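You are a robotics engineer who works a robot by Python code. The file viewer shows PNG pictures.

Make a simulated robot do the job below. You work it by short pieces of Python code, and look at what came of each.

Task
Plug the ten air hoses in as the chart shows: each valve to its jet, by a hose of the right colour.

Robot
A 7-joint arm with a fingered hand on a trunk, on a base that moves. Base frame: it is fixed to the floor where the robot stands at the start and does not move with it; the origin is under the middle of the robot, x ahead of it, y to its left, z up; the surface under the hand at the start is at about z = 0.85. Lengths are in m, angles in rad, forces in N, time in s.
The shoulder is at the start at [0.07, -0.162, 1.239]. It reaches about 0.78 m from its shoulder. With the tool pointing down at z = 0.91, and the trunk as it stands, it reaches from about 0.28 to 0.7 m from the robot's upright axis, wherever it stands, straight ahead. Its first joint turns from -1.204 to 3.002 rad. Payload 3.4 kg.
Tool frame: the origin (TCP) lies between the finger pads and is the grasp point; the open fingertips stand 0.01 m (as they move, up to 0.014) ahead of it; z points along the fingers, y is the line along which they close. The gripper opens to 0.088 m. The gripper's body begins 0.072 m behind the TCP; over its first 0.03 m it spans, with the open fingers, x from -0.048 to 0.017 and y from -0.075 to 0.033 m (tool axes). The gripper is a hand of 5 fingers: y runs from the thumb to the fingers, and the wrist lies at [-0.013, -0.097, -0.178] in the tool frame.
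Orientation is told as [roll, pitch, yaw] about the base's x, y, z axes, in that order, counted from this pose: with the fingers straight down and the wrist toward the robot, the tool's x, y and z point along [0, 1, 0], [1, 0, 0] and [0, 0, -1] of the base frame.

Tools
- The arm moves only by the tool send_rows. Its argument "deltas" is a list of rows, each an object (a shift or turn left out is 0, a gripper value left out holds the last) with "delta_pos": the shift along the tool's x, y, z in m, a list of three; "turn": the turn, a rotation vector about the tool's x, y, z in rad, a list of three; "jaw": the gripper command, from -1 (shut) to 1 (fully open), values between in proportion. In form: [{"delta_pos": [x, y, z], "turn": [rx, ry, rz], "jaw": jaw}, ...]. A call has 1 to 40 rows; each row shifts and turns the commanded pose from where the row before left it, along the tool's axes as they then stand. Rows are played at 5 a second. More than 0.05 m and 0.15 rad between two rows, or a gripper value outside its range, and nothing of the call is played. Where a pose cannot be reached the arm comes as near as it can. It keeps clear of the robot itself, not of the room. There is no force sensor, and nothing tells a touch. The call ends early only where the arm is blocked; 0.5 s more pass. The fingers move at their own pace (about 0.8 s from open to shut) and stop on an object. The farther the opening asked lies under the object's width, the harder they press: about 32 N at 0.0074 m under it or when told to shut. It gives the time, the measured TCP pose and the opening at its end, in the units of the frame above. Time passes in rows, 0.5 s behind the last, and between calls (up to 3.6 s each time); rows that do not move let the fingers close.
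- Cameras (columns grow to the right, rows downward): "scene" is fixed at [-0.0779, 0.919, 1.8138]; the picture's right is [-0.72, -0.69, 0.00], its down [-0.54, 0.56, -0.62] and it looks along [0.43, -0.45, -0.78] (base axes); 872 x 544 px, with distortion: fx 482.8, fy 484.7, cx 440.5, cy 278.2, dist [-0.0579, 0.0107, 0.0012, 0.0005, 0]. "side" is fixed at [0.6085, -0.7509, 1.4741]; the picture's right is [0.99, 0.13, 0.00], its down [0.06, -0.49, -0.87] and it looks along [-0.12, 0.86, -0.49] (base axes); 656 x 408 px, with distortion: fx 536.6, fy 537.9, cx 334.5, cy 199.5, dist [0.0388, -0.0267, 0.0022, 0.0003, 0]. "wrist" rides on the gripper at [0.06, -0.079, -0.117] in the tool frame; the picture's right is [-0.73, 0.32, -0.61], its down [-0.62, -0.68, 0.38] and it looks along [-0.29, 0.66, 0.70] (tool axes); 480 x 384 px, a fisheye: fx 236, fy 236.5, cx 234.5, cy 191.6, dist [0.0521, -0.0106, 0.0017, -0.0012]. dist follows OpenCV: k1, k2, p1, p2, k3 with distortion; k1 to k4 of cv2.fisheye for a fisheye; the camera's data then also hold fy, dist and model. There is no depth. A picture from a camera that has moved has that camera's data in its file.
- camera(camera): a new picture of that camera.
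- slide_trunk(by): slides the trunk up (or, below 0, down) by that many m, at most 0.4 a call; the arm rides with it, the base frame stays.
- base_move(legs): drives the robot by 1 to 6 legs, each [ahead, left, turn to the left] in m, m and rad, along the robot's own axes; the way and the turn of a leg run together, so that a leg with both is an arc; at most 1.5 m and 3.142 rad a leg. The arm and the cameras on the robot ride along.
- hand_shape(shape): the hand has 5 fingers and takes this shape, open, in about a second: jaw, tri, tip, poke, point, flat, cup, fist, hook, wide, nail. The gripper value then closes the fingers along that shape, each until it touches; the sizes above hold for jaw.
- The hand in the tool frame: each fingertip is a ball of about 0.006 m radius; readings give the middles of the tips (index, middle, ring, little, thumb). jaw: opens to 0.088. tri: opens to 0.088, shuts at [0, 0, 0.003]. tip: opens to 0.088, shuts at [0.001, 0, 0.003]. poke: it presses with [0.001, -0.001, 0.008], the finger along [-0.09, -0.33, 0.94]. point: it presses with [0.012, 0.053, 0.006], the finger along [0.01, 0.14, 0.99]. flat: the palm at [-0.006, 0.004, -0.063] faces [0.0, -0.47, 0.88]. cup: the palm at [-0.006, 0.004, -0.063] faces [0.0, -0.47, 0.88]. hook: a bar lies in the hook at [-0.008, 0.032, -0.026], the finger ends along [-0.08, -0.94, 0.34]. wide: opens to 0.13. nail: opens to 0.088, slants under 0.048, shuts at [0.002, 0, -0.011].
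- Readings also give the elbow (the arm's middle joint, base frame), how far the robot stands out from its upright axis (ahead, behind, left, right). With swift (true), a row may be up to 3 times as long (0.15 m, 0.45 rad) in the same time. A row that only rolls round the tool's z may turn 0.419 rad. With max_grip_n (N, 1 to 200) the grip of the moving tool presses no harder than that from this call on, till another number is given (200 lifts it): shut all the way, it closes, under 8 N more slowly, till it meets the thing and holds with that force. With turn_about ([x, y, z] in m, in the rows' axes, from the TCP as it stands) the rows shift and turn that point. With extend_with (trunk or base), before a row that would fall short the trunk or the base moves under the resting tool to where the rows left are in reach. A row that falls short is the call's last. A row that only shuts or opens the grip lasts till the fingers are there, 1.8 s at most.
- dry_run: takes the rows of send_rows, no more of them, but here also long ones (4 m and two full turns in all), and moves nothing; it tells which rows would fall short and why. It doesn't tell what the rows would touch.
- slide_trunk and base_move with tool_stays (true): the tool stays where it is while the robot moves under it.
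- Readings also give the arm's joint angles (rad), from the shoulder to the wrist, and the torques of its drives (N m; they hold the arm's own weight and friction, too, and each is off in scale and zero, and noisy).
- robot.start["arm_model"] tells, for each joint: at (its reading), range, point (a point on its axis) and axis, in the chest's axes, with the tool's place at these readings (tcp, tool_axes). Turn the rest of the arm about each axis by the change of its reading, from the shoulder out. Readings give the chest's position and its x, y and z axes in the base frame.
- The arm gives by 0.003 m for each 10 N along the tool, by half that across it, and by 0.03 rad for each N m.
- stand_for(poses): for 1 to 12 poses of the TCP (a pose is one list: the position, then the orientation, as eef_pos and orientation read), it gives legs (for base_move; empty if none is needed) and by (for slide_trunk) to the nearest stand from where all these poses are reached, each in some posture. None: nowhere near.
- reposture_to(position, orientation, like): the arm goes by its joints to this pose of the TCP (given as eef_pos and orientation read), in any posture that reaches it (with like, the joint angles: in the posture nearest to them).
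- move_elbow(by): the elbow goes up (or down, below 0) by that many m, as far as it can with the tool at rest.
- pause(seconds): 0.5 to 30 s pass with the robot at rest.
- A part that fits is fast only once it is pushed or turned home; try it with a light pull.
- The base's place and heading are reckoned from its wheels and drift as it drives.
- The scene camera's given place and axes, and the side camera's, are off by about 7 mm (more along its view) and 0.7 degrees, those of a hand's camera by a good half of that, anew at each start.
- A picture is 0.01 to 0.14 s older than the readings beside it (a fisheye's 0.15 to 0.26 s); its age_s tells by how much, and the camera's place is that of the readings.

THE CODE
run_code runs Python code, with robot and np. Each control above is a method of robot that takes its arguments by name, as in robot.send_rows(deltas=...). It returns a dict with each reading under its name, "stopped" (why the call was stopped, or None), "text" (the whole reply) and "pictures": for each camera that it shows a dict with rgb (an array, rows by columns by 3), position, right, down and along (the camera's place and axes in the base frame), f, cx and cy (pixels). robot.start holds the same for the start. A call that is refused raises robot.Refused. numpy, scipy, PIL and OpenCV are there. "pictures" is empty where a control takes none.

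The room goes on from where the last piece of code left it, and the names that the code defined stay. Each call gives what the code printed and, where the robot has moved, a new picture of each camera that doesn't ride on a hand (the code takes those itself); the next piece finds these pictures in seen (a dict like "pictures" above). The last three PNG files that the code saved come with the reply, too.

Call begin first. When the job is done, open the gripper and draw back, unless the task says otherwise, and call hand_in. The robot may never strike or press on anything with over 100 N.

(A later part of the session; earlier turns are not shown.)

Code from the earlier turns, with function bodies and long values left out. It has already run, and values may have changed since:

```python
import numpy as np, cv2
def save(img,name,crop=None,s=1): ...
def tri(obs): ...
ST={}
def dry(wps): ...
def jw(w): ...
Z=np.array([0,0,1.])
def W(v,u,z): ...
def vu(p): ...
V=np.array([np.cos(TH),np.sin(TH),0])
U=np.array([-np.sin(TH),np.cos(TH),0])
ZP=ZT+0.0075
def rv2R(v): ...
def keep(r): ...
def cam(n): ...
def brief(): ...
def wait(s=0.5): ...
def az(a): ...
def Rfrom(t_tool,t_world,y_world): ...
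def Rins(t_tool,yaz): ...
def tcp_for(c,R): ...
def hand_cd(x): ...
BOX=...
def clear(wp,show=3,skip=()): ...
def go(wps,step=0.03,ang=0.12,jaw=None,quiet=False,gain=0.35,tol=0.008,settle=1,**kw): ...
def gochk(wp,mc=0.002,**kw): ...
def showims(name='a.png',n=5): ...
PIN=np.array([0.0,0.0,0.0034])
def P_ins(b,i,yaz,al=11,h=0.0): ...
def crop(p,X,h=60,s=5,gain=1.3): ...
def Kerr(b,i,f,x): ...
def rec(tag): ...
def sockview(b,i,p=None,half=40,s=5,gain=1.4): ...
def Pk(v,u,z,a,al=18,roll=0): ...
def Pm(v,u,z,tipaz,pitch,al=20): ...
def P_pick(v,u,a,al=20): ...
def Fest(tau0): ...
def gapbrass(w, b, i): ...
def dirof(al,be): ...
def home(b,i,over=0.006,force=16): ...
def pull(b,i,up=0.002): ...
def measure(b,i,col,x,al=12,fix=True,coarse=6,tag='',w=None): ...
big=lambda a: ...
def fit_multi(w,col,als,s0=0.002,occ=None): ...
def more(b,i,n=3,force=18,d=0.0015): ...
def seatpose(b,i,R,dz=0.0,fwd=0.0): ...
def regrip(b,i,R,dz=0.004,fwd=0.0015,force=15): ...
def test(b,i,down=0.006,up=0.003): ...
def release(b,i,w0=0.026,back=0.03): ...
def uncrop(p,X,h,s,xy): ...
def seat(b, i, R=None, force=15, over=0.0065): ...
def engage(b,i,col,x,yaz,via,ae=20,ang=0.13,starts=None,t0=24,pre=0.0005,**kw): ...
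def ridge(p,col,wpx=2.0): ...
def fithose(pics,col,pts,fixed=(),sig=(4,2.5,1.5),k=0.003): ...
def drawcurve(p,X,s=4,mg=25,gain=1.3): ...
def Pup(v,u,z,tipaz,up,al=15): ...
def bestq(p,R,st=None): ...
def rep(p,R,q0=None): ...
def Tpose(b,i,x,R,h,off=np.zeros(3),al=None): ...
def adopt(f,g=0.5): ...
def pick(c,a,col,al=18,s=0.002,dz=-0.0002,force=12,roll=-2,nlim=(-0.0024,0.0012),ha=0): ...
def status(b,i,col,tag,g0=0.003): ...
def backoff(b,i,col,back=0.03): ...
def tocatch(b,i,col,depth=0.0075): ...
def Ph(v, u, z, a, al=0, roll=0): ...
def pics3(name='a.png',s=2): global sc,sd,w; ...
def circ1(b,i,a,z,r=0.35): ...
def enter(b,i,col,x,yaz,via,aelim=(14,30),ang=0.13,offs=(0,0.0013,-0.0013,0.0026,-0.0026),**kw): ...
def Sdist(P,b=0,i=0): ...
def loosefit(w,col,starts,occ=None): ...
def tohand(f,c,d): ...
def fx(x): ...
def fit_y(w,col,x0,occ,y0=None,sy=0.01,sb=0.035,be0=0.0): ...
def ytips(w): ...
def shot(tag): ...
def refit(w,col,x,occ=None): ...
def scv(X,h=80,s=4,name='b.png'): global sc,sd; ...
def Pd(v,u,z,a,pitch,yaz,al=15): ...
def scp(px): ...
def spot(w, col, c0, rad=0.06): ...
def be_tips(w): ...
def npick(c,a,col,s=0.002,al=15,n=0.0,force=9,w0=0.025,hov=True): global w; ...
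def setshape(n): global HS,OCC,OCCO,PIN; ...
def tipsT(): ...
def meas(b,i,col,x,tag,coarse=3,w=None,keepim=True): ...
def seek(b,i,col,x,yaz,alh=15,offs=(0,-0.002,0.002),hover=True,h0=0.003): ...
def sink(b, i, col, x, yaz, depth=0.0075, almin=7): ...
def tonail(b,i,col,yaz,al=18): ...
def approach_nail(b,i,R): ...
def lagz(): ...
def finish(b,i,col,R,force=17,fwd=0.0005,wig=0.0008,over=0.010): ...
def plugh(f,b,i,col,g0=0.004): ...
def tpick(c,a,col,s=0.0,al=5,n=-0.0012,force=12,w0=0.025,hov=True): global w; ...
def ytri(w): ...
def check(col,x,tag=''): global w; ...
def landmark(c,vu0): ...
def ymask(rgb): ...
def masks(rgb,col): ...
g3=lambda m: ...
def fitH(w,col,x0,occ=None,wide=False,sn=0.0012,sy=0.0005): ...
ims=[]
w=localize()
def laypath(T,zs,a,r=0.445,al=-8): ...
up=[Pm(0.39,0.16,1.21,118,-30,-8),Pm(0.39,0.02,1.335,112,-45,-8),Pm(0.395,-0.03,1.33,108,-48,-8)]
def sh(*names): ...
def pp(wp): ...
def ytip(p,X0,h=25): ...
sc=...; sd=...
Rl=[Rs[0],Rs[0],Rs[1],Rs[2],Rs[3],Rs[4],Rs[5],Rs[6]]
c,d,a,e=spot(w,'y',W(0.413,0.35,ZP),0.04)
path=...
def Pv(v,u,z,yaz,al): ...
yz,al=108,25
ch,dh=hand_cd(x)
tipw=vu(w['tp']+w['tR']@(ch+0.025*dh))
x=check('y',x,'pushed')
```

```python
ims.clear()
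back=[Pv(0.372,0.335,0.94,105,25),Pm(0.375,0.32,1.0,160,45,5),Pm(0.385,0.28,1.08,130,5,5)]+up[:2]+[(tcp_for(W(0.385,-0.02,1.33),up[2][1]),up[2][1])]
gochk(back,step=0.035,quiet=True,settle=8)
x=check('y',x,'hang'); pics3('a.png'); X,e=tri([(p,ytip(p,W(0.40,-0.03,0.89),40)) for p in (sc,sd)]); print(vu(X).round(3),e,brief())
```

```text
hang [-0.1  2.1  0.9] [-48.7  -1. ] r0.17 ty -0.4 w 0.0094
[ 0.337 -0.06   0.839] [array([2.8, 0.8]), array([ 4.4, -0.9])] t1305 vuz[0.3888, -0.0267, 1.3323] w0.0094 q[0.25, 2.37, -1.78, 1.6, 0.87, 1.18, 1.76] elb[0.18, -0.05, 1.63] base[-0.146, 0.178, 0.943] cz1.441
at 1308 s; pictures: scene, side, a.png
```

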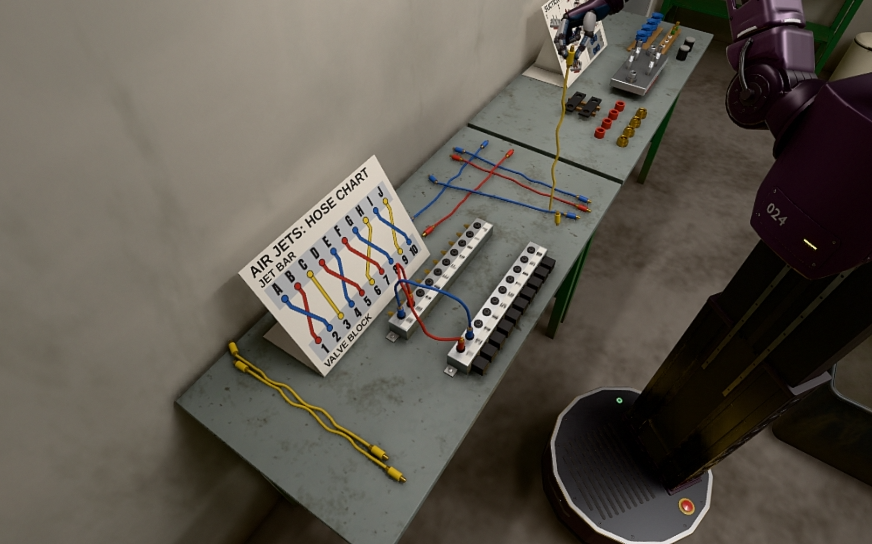

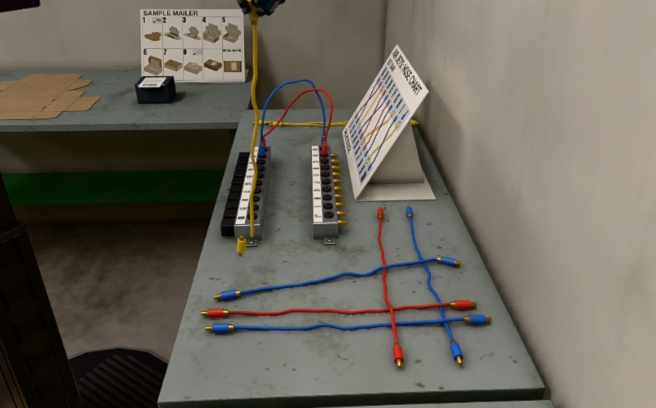

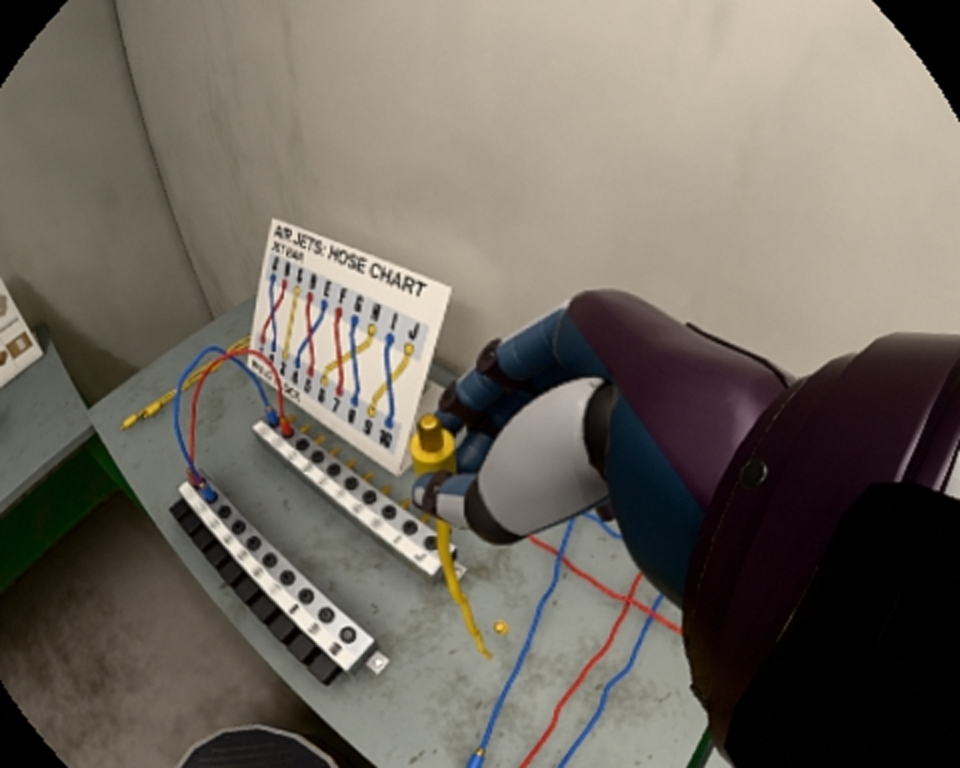

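```python
L=[np.hstack([crop(sc,W(0.36,-0.03,0.90),35,6),crop(sd,W(0.36,-0.03,0.90),35,6),crop(w,W(0.37,-0.03,0.90),35,6)])]
wait(2.0); pics3('a.png')
L.append(np.hstack([crop(sc,W(0.36,-0.03,0.90),35,6),crop(sd,W(0.36,-0.03,0.90),35,6),crop(w,W(0.37,-0.03,0.90),35,6)]))
save(np.vstack(L),'b.png'); print(brief())
```

```text
t1314 vuz[0.389, -0.0264, 1.3318] w0.0095 q[0.25, 2.37, -1.78, 1.6, 0.87, 1.18, 1.76] elb[0.18, -0.05, 1.63] base[-0.146, 0.178, 0.943] cz1.441
at 1316 s; pictures: scene, side, a.png, b.png
```

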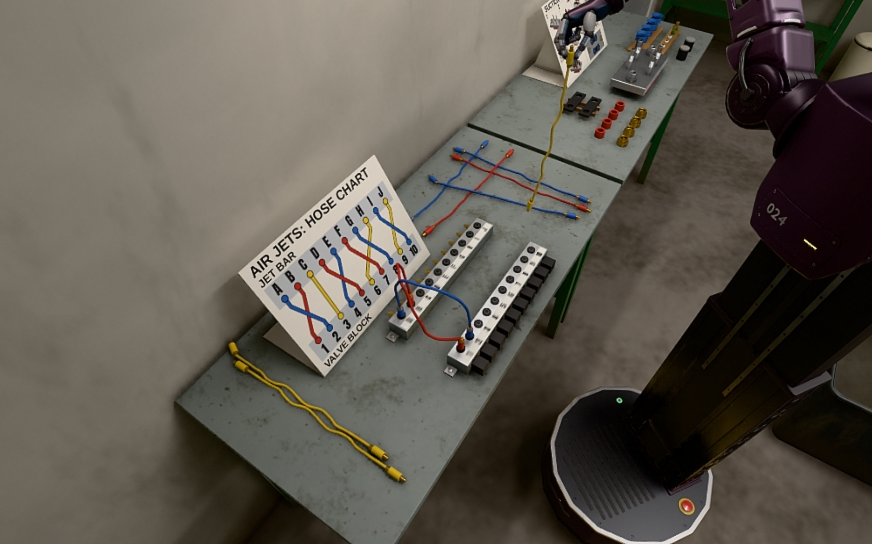

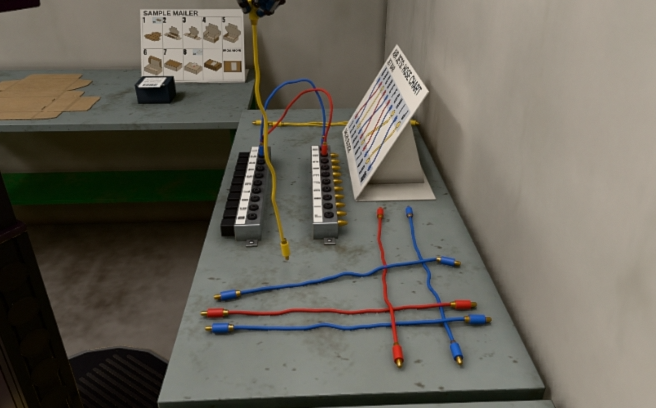

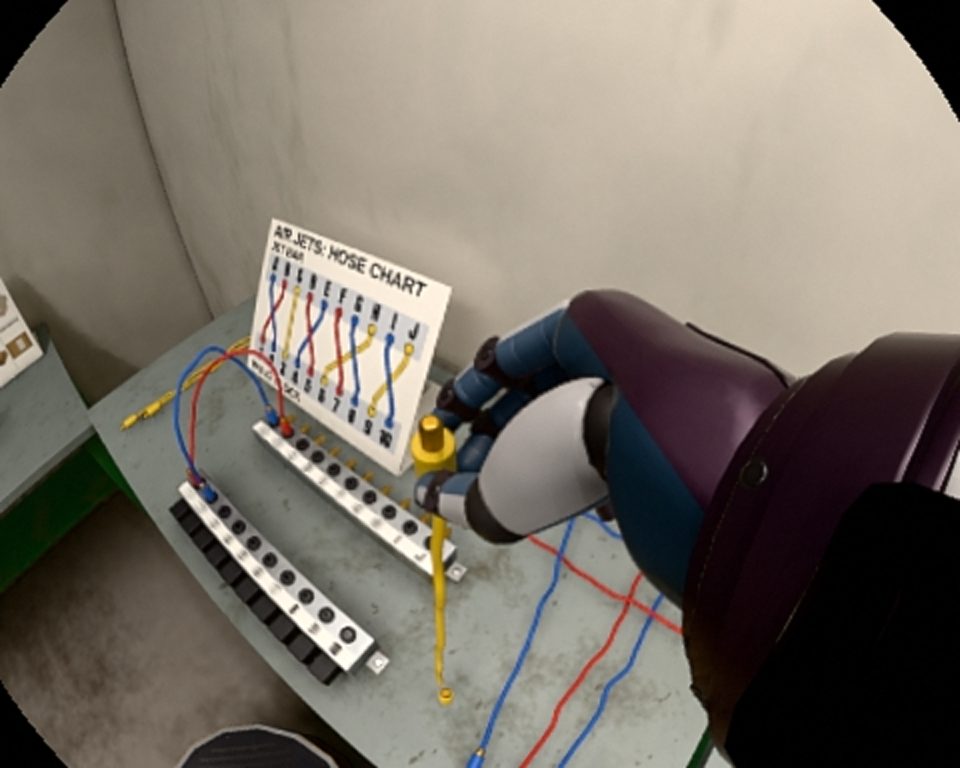

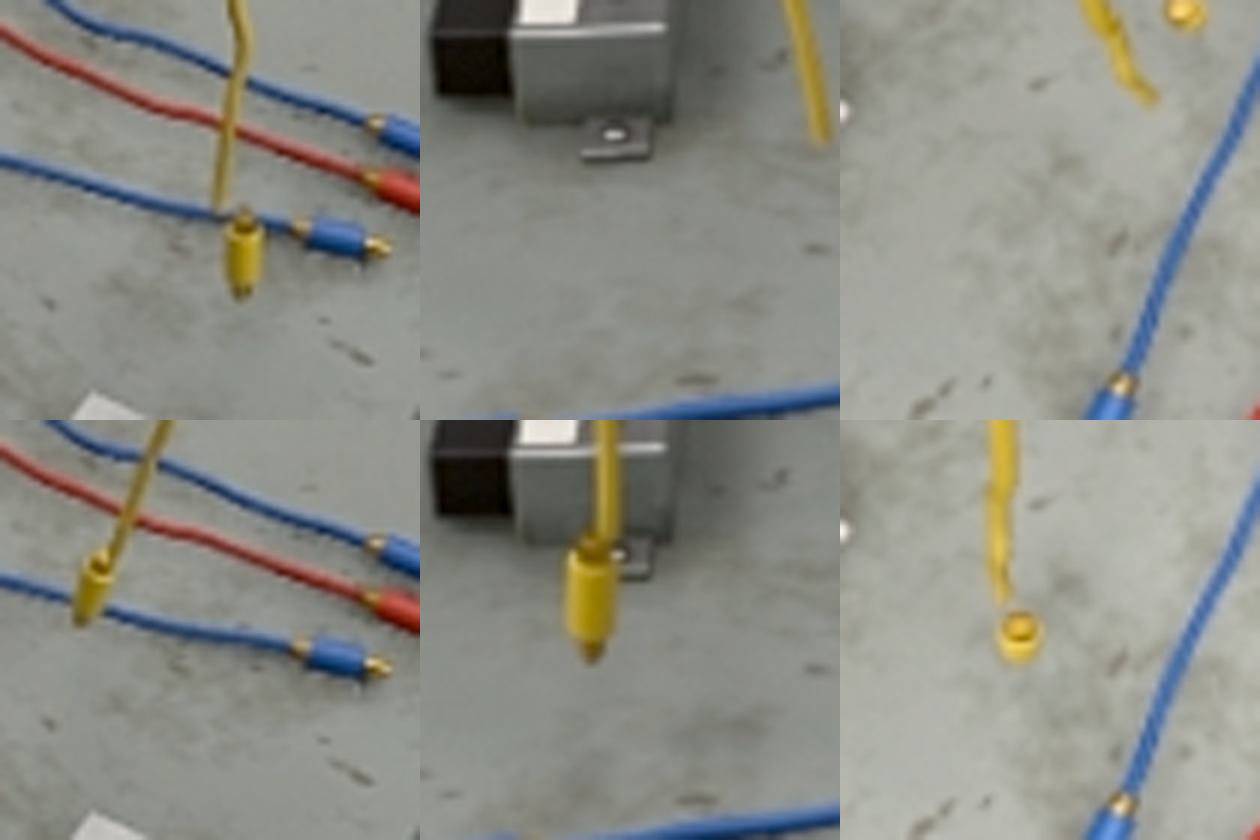

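```python
ims.clear()
pts=[(0.395,-0.025,1.305),(0.395,-0.02,1.29),(0.398,0.085,1.275),(0.402,0.20,1.22),(0.406,0.29,1.135),(0.41,0.335,1.05),(0.412,0.35,0.96),(0.413,0.353,0.90)]
dn2=[(tcp_for(W(*p),R),R) for p,R in zip(pts,Rl)]
go(dn2[:2],step=0.008,quiet=True,settle=2)
gochk(dn2[2:],step=0.03,quiet=True,settle=1)
gochk([Ph(0.413,0.350,0.872,100,0),Ph(0.413,0.350,0.8595,100,2)],step=0.005,quiet=True,settle=2,gain=0,mc=-0.002)
x=check('y',x)
keep(robot.send_rows(deltas=[{'jaw':jw(v)} for v in (0.012,0.017,0.022,0.027)]+[{}]))
go([Ph(0.413,0.338,0.886,100,5)],step=0.012,quiet=True,settle=3)
pics3('a.png'); c,d,a,e=spot(w,'y',W(0.413,0.35,ZP),0.04); print(brief())
```

```text
[-8.  -4.9  0.3] [-165.1   -1.3] r0.30 ty 3.6 w 0.0096
spot [0.4111 0.3556 0.8578] 97.7 r0.10 1448
t1336 vuz[0.4097, 0.3384, 0.8881] w0.0254 q[0.52, 0.83, -1.29, 1.21, 0.15, -0.77, 1.91] elb[0.26, 0.11, 1.25] base[-0.146, 0.178, 0.943] cz1.440
at 1336 s; pictures: scene, side, a.png
```

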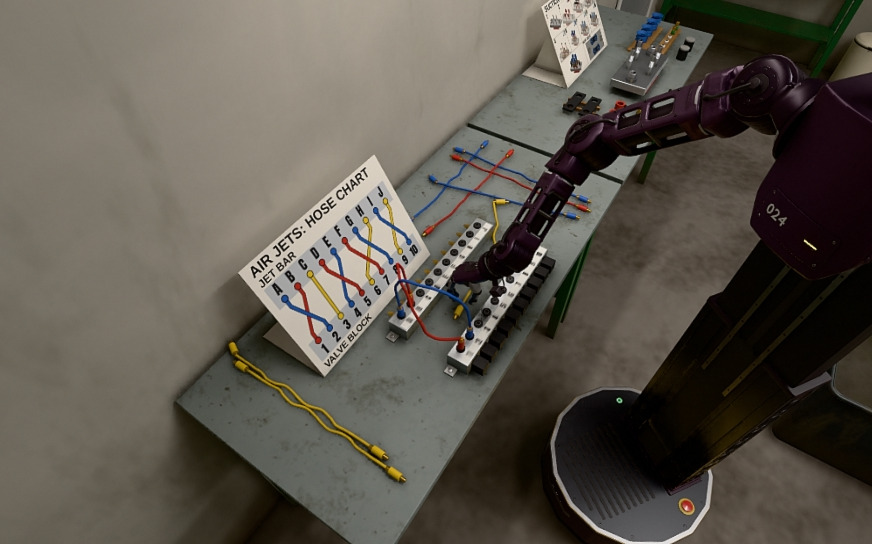

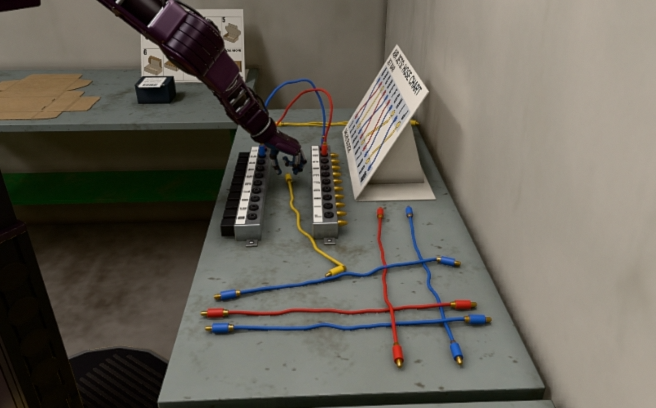

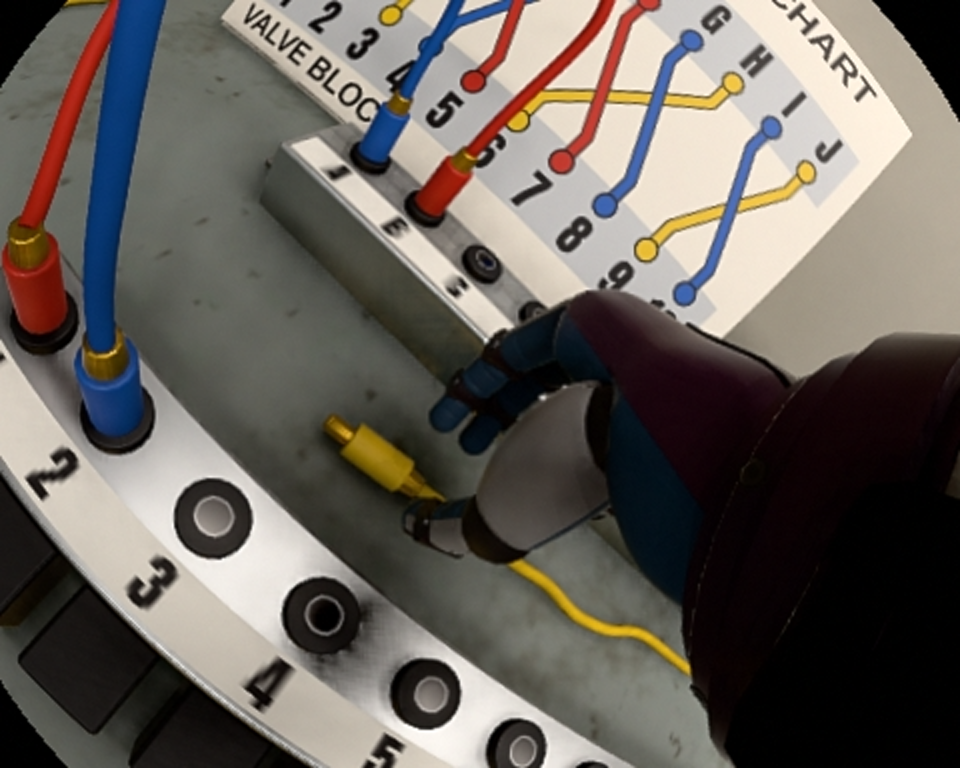

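```python
src='''
def Pr(v,u,z,a,pitch,roll,al=12):
    d=az(a)*np.cos(np.radians(pitch))-Z*np.sin(np.radians(pitch)); R=rv2R(-d*np.radians(roll))@Rfrom(dirof(np.radians(al),0),d,az(a-90)); return (tcp_for(W(v,u,z),R),R)
def Pv(v,u,z,yaz,al): R=Rins(dirof(np.radians(al),0),yaz); return (tcp_for(W(v,u,z),R),R)
def pp(wp):
    for t in wp:
        p,R=t[:2]; print(vu(p+R@PIN).round(3),'xaz %.0f'%np.degrees(np.arctan2(R[:,0]@U,R[:,0]@V)),'x.z %.2f'%R[2,0],'yaz %.0f'%np.degrees(np.arctan2(R[:,1]@U,R[:,1]@V)),'y.z %.2f'%R[2,1],'cam',vu(p+R@np.array([0.06,-0.092,-0.133])).round(3))
'''
open('/workdir/runs/start0/lib43.py','w').write(src); exec(src)
pk=Ph(0.4111,0.3556,0.874,98,12)
path=[Pr(0.405,0.338,0.925,98,-3,20),Pr(0.385,0.32,0.96,100,5,52),Pr(0.365,0.32,0.975,100,28,80),Pr(0.35,0.335,0.975,100,56,92),Pr(0.345,0.365,0.955,100,80,95),P_ins(0,2,105,15,0.02),P_ins(0,2,105,12,0.0)]
pp([pk]+path)
print(dry([pk]+path).split('fingertips')[0]); clear([pk]+path[:5],5); clear(path[4:],6)
```

```text
[0.411 0.356 0.874] xaz 98 x.z 0.21 yaz 8 y.z 0.00 cam [0.316 0.373 1.02 ]
[0.405 0.338 0.925] xaz 102 x.z 0.25 yaz 7 y.z 0.34 cam [0.267 0.344 1.032]
[0.385 0.32  0.96 ] xaz 109 x.z 0.04 yaz 16 y.z 0.79 cam [0.211 0.321 0.975]
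[0.365 0.32  0.975] xaz 113 x.z -0.43 yaz 79 y.z 0.87 cam [0.208 0.289 0.903]
[0.35  0.335 0.975] xaz 121 x.z -0.81 yaz 102 y.z 0.56 cam [0.22  0.248 0.896]
[0.345 0.365 0.955] xaz 154 x.z -0.97 yaz 105 y.z 0.17 cam [0.226 0.245 0.907]
[0.344 0.382 0.93 ] xaz -165 x.z -0.97 yaz 105 y.z 0.00 cam [0.225 0.256 0.907]
[0.344 0.382 0.91 ] xaz -165 x.z -0.98 yaz 105 y.z 0.00 cam [0.227 0.256 0.879]
every row is in reach

clear [('valve', 10, 'thip', '1/28'), ('vsock', 14, 'thip', '1/28'), ('jet', 17, 'ipip', '0/28'), ('plug0_1', 27, 'idip', '28/28'), ('table', 31, 'thip', '0/28')]
clear [('vsock', 9, 'thip', '5/5'), ('plug0_1', 12, 'idip', '4/5'), ('valve', 13, 'idip', '5/5'), ('coil', 17, 'ipip', '5/5'), ('table', 18, 'cam', '5/5'), ('plug0_0', 40, 'idip', '4/5')]
at 1336 s; pictures: scene, side
```

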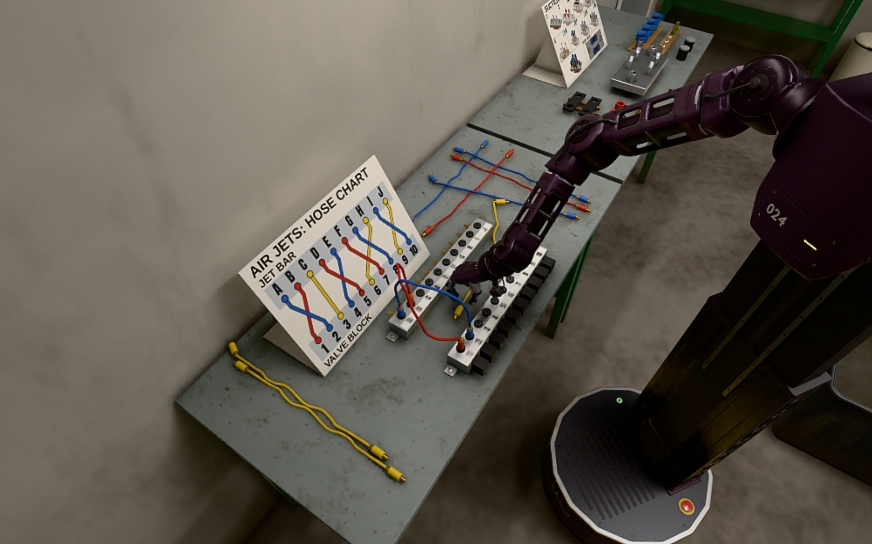

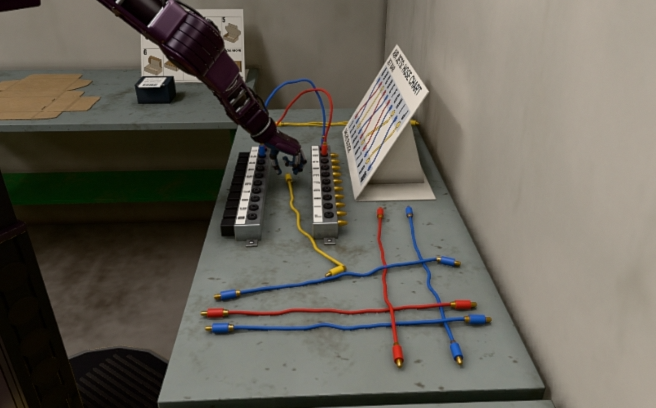

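```python
ims.clear()
x=tpick(c,a,'y',al=11,n=-0.0005)
path=[Pr(0.405,0.338,0.925,100,-3,20,11),Pr(0.385,0.32,0.96,104,5,52,11),Pr(0.365,0.32,0.975,104,28,80,11),Pr(0.35,0.335,0.975,103,56,92,11),Pr(0.345,0.365,0.955,100,80,98,11)]
go(path[:3],step=0.022,ang=0.13,quiet=True,settle=1); x=check('y',x,'rolled')
if x[3]>np.radians(-5):
    go(path[3:],step=0.022,ang=0.12,quiet=True,settle=2); x=check('y',x,'over')
save(w['rgb'],'a.png',None,2); showims('b.png'); print(brief())
```

```text
plug [0.4115 0.3568 0.8578] 98.1 res 0.106 moved [ 0.4  1.2 -0. ]
   down [-1.6 -0.1  0.1] [10.8 -0.6] r0.11
   shut [-1.8 -0.3 -0.5] [10.8 -1.5] r0.11 tips y -1.2
   lifted [-1.9  0.5 -0.5] [15.9 -1.4] r0.11 ty -1.2 w 0.0093
   size y: before 3.2 (plane 0.1) lifted 7.7 tips y -1.2
   rolled [-1.9  2.6 -1. ] [ 8.3 -1. ] r0.19 ty -1.3 w 0.008
   over [-27.7   0.5  -0.8] [-11.3  -0.8] r0.27 ty -0.8 w 0.0
t1351 vuz[0.342, 0.3656, 0.9552] w0.0000 q[-0.08, 0.6, -0.67, 1.22, -2.06, -0.78, 1.42] elb[0.15, 0.05, 1.17] base[-0.146, 0.178, 0.943] cz1.440
at 1352 s; pictures: scene, side, a.png, b.png
```

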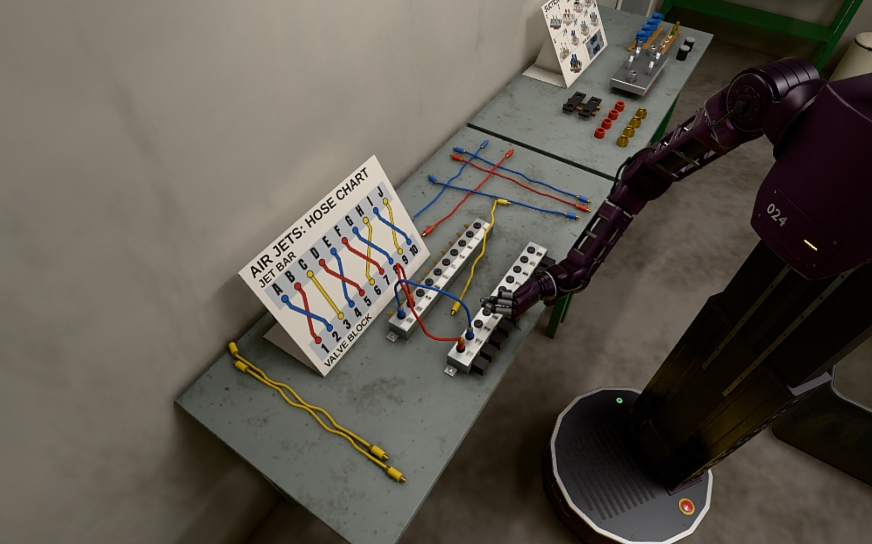

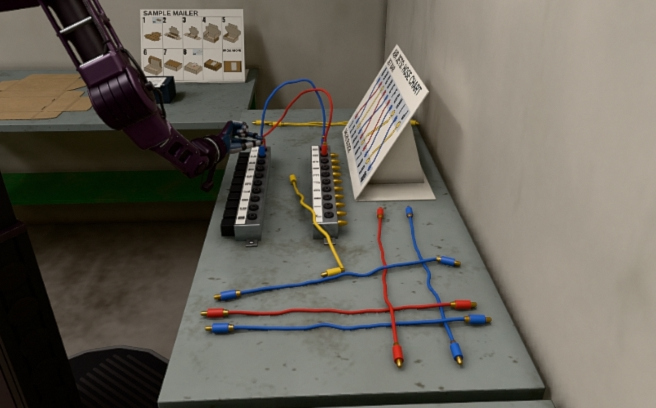

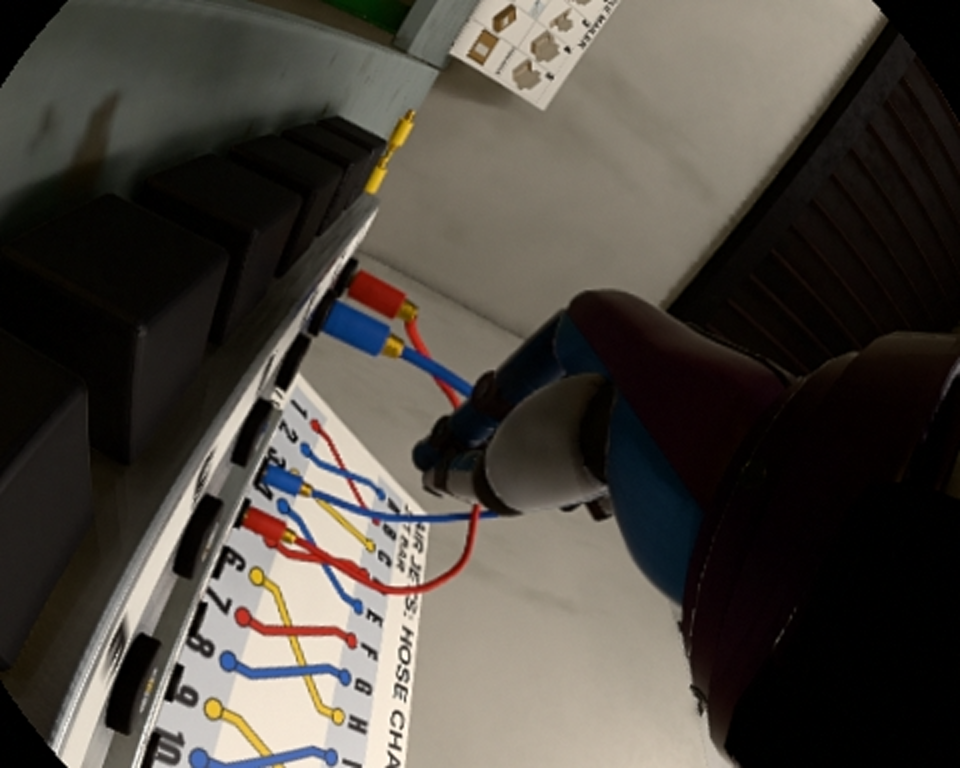

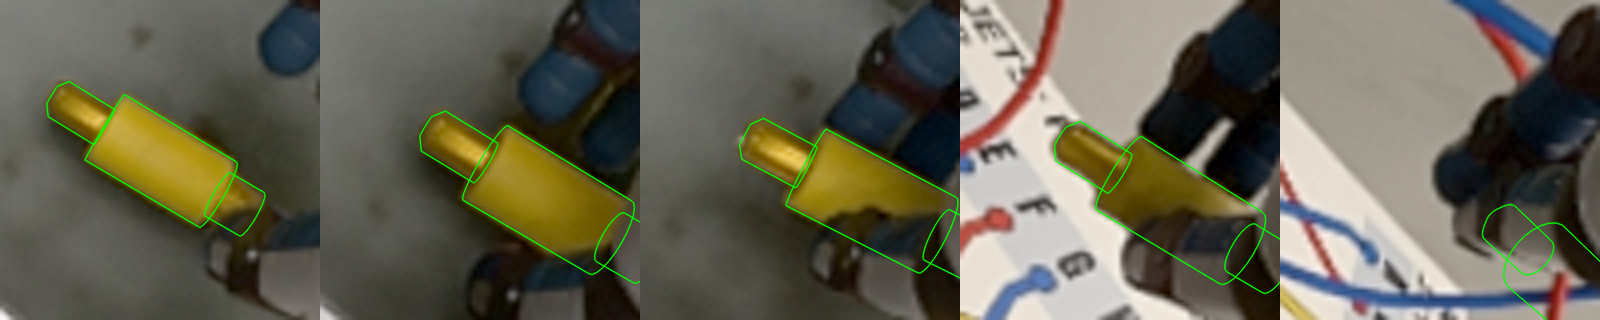

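```python
ims.clear()
go([path[3],path[2],path[1],Ph(0.413,0.325,0.92,104,5)],step=0.03,ang=0.14,quiet=True,settle=0,jaw=jw(0.027))
go([Ph(0.415,0.33,0.892,104,5)],step=0.02,quiet=True,settle=3)
pics3('a.png'); c,d,a,e=spot(w,'y',W(0.42,0.35,ZP),0.05); print(brief()); print(np.array(ST['r']['fingertips'])*1000); print(ST['r'].keys()); print(ST['r']['text'])
```

```text
spot [0.4218 0.3499 0.8578] 98.0 r0.10 1453
t1360 vuz[0.4144, 0.3314, 0.8968] w0.0277 q[0.12, 0.62, -0.38, 1.25, 0.08, -0.77, 1.18] elb[0.19, 0.08, 1.18] base[-0.146, 0.178, 0.943] cz1.440 
[[  6.9  20.7   3.7]
 [ -7.8  19.9   2.7]
 [-21.4  -6.1 -46.6]
 [-31.2  -6.5 -51.6]
 [ -0.9 -20.2   2.1]]
dict_keys(['stopped', 'text', 'time_s', 'eef_pos', 'orientation', 'grip_width', 'shape', 'fingertips', 'joint angles', 'joint torques', 'elbow', "joints allow a turn about the tool's z of", 'trunk travel left (down, up)', 'robot x, y, heading', 'stands out', 'chest position', 'chest axes', 'pictures'])
time_s: 1359.6
eef_pos: [0.3482, 0.3979, 0.8968]
orientation: [0.087, 0.007, 0.407]
grip_width: 0.0277
shape: tri
fingertips: [[0.0069, 0.0207, 0.0037], [-0.0078, 0.0199, 0.0027], [-0.0214, -0.0061, -0.0466], [-0.0312, -0.0065, -0.0516], [-0.0009, -0.0202, 0.0021]]
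joint angles: [0.119, 0.618, -0.384, 1.25, 0.079, -0.773, 1.176]
joint torques: [6.37, 7.65, 2.8, 2.91, -0.19, 0.09, -0.02]
elbow: [0.1713, 0.1178, 1.1839]
joints allow a turn about the tool's z of: [1.571, -0.698]
trunk travel left (down, up): [-0.927, 0.013]
robot x, y, heading: [-0.1794, 0.1548, 1.108]
stands out: [0.496, 0.261, 0.261, 0.421]
chest position: [-0.1798, 0.1541, 1.4397]
chest axes: [[0.4509, 0.8926, -0.0002], [-0.8926, 0.4509, 0.0019], [0.0018, -0.0007, 1.0]]
at 1360 s; pictures: scene, side, a.png
```

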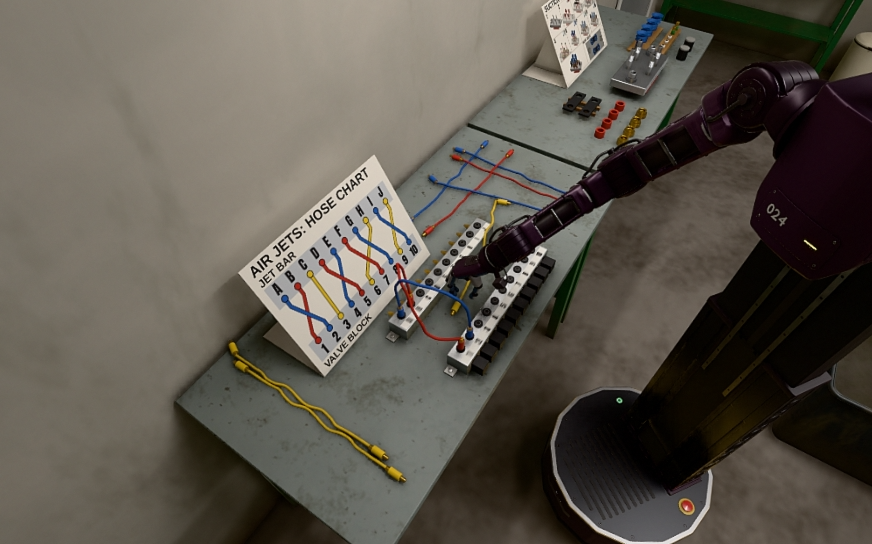

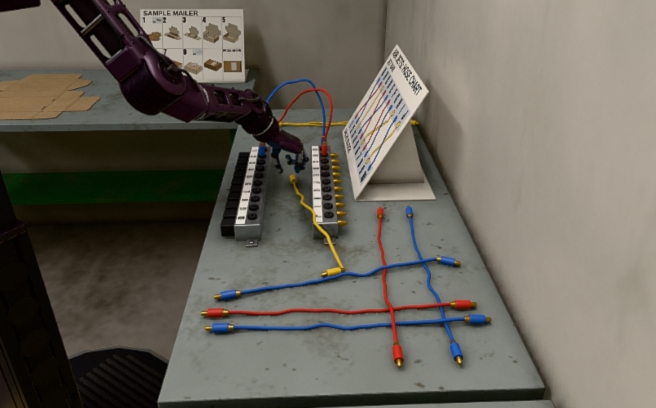

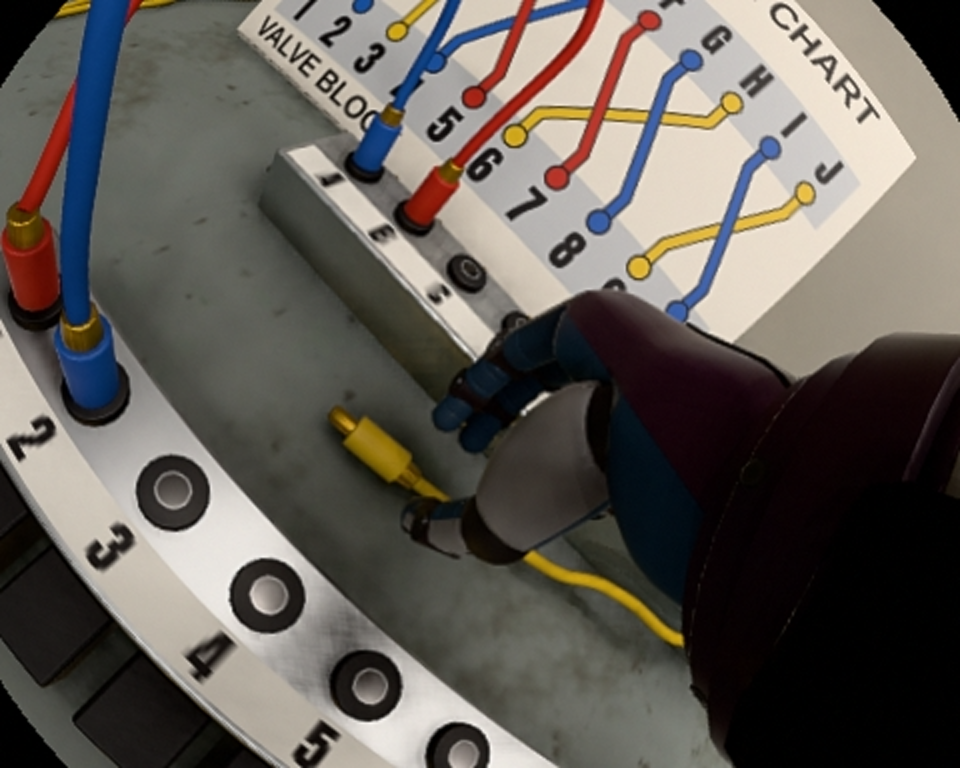

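```python
src='''
def tipsA(): return (np.array(ST['r']['fingertips'])*1000).round(1)
def expt(c,a,col,force=12,al=5,n=-0.0014,s=0.0,pitch=30,N=5,h=0.03):
    x=tpick(c,a,col,s=s,al=al,n=n,force=force); print('   tips',tipsA()[[0,1,2,4]].tolist())
    v,u,_=vu(c); t0=ST['r']['time_s']
    go([Pr(v,u-0.008,ZP+h,a,pitch,0,al)],step=0.02,ang=0.14,quiet=True,settle=1)
    for k in range(N):
        x=check(col,x,'t%.1f'%(ST['r']['time_s']-t0)); print('      tips',tipsA()[[0,1,2,4]].tolist())
        if x[1]>0.0016 or x[3]<np.radians(-22) or ST['he']>0.22: break
        wait(0.8)
    go([Pr(v,u,ZP+0.008,a,0,0,al),Pr(v,u,ZP+0.001,a,0,0,al)],step=0.012,ang=0.14,quiet=True,settle=1,gain=0)
    keep(robot.send_rows(deltas=[{'jaw':jw(v_)} for v_ in (0.013,0.018,0.023,0.027)]+[{}],max_grip_n=12))
    go([Ph(v,u-0.012,0.886,a,al)],step=0.012,quiet=True,settle=3)
    return spot(cam('wrist'),col,c,0.04)
'''
open('/workdir/runs/start0/lib44.py','w').write(src); exec(src)
ims.clear()
c,d,a,e=expt(c,a,'y',12)
c,d,a,e=expt(c,a,'y',30)
showims('b.png',8)
```

```text
plug [0.422  0.3503 0.8578] 97.8 res 0.104 moved [ 0.1  0.4 -0. ]
   down [ 0.2 -1.1  1.8] [ 4.9 -0.3] r0.12
   shut [-0.1 -1.4  1. ] [4.9 0.3] r0.13 tips y 0.5
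   lifted [ 0.1 -0.9  1.1] [3.3 0.8] r0.13 ty 0.3 w 0.01
   size y: before 3.2 (plane 1.8) lifted 7.3 tips y 0.3
   tips [[7.6, 12.4, 3.2], [-6.8, 11.2, 2.9], [-21.3, -3.6, -54.0], [-0.5, -11.1, 3.1]]
   t1.8 [-10.3  -0.5   1. ] [41.4  1.2] r0.29 ty 0.3 w 0.0099
      tips [[7.6, 12.4, 3.2], [-6.8, 11.2, 2.9], [-21.3, -3.6, -54.0], [-0.5, -11.1, 3.1]]
spot [0.422  0.3485 0.8578] 97.7 r0.10 1482
plug [0.4219 0.3491 0.8578] 97.7 res 0.095 moved [-0.1  0.6 -0. ]
   down [ 0.4 -0.4  1.7] [ 4.8 -1.3] r0.11
   down [-0.9 -1.6  1.7] [ 4.9 -0.2] r0.12
   shut [-1.4 -1.9 -0.8] [ 4.9 -2.9] r0.14 tips y -1.1
   lifted [-1.7 -2.  -0.5] [ 8.3 -2. ] r0.12 ty -0.6 w 0.0072
   size y: before 3.4 (plane 1.7) lifted 8.3 tips y -0.6
   tips [[7.0, 8.9, 2.6], [-7.1, 10.1, 1.6], [-21.0, -2.8, -55.1], [-0.1, -10.7, 2.4]]
   t1.5 [-3.2 -1.9 -0.5] [ 6.5 -2.6] r0.25 ty -0.7 w 0.0071
      tips [[7.0, 8.9, 2.6], [-6.5, 9.5, 1.9], [-21.0, -2.8, -55.1], [-0.1, -10.7, 2.4]]
spot [0.4213 0.3467 0.8578] 99.8 r0.11 1495
at 1388 s; pictures: scene, side
```

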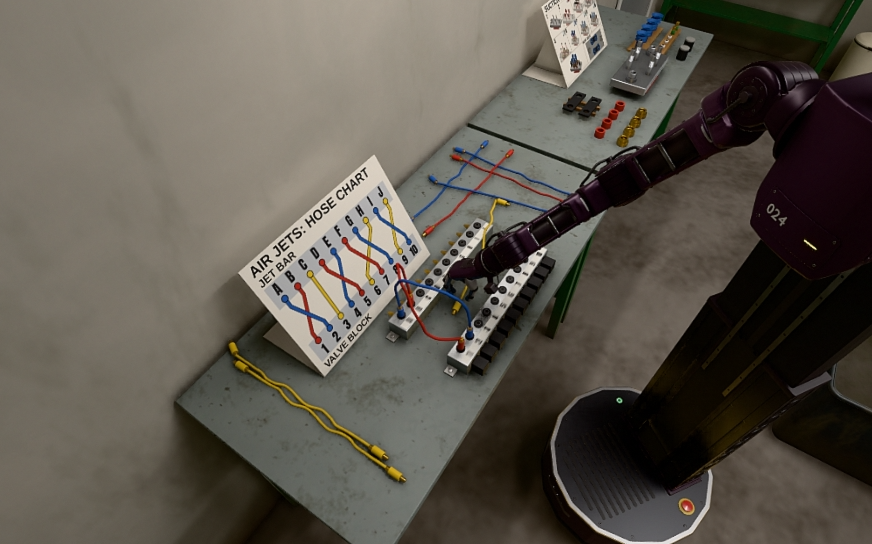

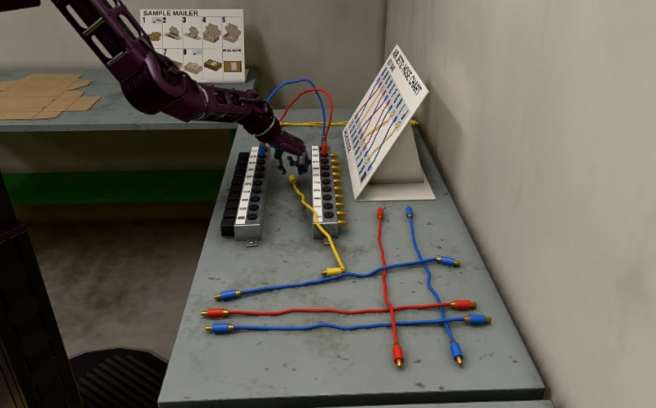

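```python
print(len(ims)); showims('b.png',4); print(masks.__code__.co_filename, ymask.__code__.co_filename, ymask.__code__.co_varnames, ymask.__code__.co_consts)
```

```text
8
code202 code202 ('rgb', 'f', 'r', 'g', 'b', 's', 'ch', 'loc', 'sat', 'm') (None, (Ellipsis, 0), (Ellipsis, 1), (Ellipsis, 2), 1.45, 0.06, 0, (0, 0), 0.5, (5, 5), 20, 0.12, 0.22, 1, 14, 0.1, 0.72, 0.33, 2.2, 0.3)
at 1388 s; pictures: b.png
```

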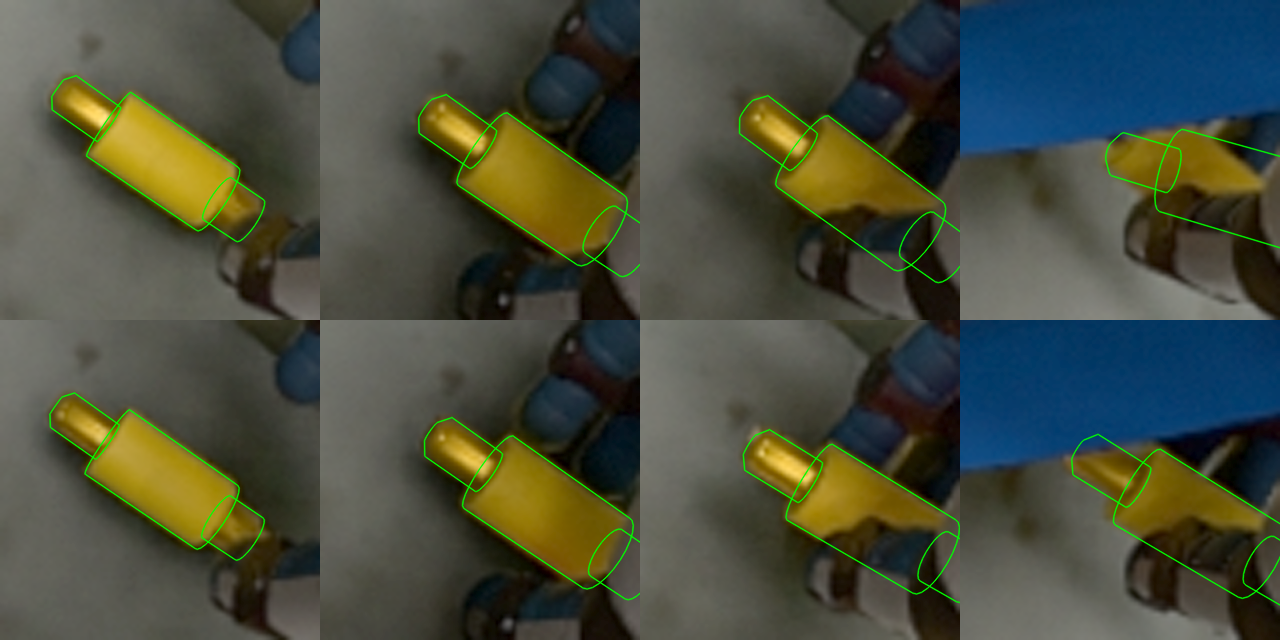

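```python
src='''
def expt(c,a,col,force=12,al=5,n=-0.0014,s=0.0,pitch=30,N=5,h=0.04,du=0.07):
    x=tpick(c,a,col,s=s,al=al,n=n,force=force); print('   tips',tipsA()[[0,1,2,4]].tolist())
    v,u,_=vu(c); t0=ST['r']['time_s']; n0=x[1]
    go([Pr(v,u-du*0.6,ZP+h,a,pitch*0.3,0,al),Pr(v,u-du,ZP+h,a,pitch,0,al)],step=0.02,ang=0.14,quiet=True,settle=1)
    for k in range(N):
        x=check(col,x,'t%.1f'%(ST['r']['time_s']-t0)); print('      tips',tipsA()[[0,1,2,4]].tolist())
        if x[1]>0.0016 or x[3]<np.radians(-22) or ST['he']>0.22: break
        wait(0.8)
    go([Pr(v,u-du*0.6,ZP+0.025,a,pitch*0.3,0,al),Pr(v,u-0.005,ZP+0.010,a,0,0,al),Pr(v,u-0.005,ZP+0.001,a,0,0,al)],step=0.015,ang=0.14,quiet=True,settle=1,gain=0)
    keep(robot.send_rows(deltas=[{'jaw':jw(v_)} for v_ in (0.013,0.018,0.023,0.027)]+[{}],max_grip_n=12))
    go([Ph(v,u-0.017,0.886,a,al)],step=0.012,quiet=True,settle=3)
    return spot(cam('wrist'),col,c,0.04)
'''
open('/workdir/runs/start0/lib44.py','w').write(src); exec(src)
ims.clear()
c,d,a,e=expt(c,a,'y',12,N=4)
c,d,a,e=expt(c,a,'y',30,N=4)
showims('b.png',5)
```

```text
plug [0.4216 0.3467 0.8578] 99.9 res 0.106 moved [ 0.3 -0.  -0. ]
   down [-1.5 -0.4  2.1] [ 5.  -1.4] r0.11
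   down [-1.1 -1.3  1.6] [ 5.  -0.6] r0.12
   shut [ 0.5 -2.  -1.8] [ 5.  -0.7] r0.13 tips y -2.1
   lifted [ 0.4 -1.9 -1.6] [ 6.8 -0.1] r0.13 ty -2.1 w 0.0098
   size y: before 3.4 (plane 1.6) lifted 6.8 tips y -2.1
   tips [[7.3, 9.4, 4.5], [-6.5, 9.1, 3.3], [-21.5, -3.9, -53.8], [-0.1, -13.4, 2.4]]
   t1.6 [ 0.3 -1.9 -1.6] [4.9 0.3] r0.10 ty -2.1 w 0.0098
      tips [[7.3, 9.4, 4.5], [-6.5, 9.1, 3.3], [-21.5, -3.9, -53.8], [-0.1, -13.4, 2.4]]
   t2.5 [ 0.4 -1.9 -1.6] [4.6 0.2] r0.10 ty -2.1 w 0.0098
      tips [[7.3, 9.4, 4.5], [-6.5, 9.1, 3.3], [-21.5, -3.9, -53.8], [-0.1, -13.4, 2.4]]
   t3.3 [ 0.3 -1.9 -1.6] [4.8 0.2] r0.10 ty -2.1 w 0.0098
      tips [[7.3, 9.4, 4.5], [-6.5, 9.1, 3.3], [-21.5, -3.9, -53.8], [-0.1, -13.4, 2.4]]
   t4.1 [ 0.2 -1.8 -1.6] [2.1 0.4] r0.10 ty -2.0 w 0.0096
      tips [[7.3, 9.4, 4.5], [-7.5, 9.5, 2.5], [-20.7, -3.5, -54.8], [-0.1, -13.4, 2.4]]
spot [0.4193 0.3431 0.8578] 94.9 r0.09 1437
plug [0.4185 0.3426 0.8578] 94.6 res 0.101 moved [-0.7 -0.5 -0. ]
   down [ 0.  -1.3 -0.3] [ 5. -1.] r0.13
   shut [ 0.1 -1.3  0.8] [ 5.  -0.9] r0.13 tips y -0.4
   lifted [-0.1 -2.1  1.1] [ 3.4 -0.7] r0.15 ty 0.6 w 0.0069
   size y: before 1.7 (plane -0.3) lifted 6.1 tips y 0.6
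   tips [[7.1, 10.9, 2.5], [-8.2, 11.5, 2.5], [-20.7, -4.2, -53.8], [-0.6, -9.9, 1.9]]
   t1.8 [-0.3 -2.2  1.3] [2.5 0. ] r0.14 ty 0.6 w 0.0069
      tips [[7.1, 10.9, 2.5], [-8.2, 11.5, 2.5], [-20.7, -4.2, -53.8], [-0.6, -9.9, 1.9]]
   t2.8 [-0.3 -2.3  1.3] [ 2.7 -0. ] r0.14 ty 0.6 w 0.0069
      tips [[7.1, 10.9, 2.5], [-8.2, 11.5, 2.5], [-20.7, -4.2, -53.8], [-0.6, -9.9, 1.9]]
   t3.6 [-1.  -1.8  1.2] [ 7.1 -0.6] r0.12 ty 0.1 w 0.0064
      tips [[8.2, 9.7, 2.8], [-8.2, 11.5, 2.5], [-21.1, -3.8, -54.5], [-0.9, -10.3, 2.0]]
   t4.4 [-1.1 -1.7  1.2] [ 6.8 -0.5] r0.12 ty 0.1 w 0.0064
      tips [[8.2, 9.7, 2.8], [-8.2, 11.5, 2.5], [-21.1, -3.8, -54.5], [-0.9, -10.3, 2.0]]
spot [0.4196 0.3377 0.8578] 94.4 r0.10 1402
at 1422 s; pictures: scene, side, b.png
```

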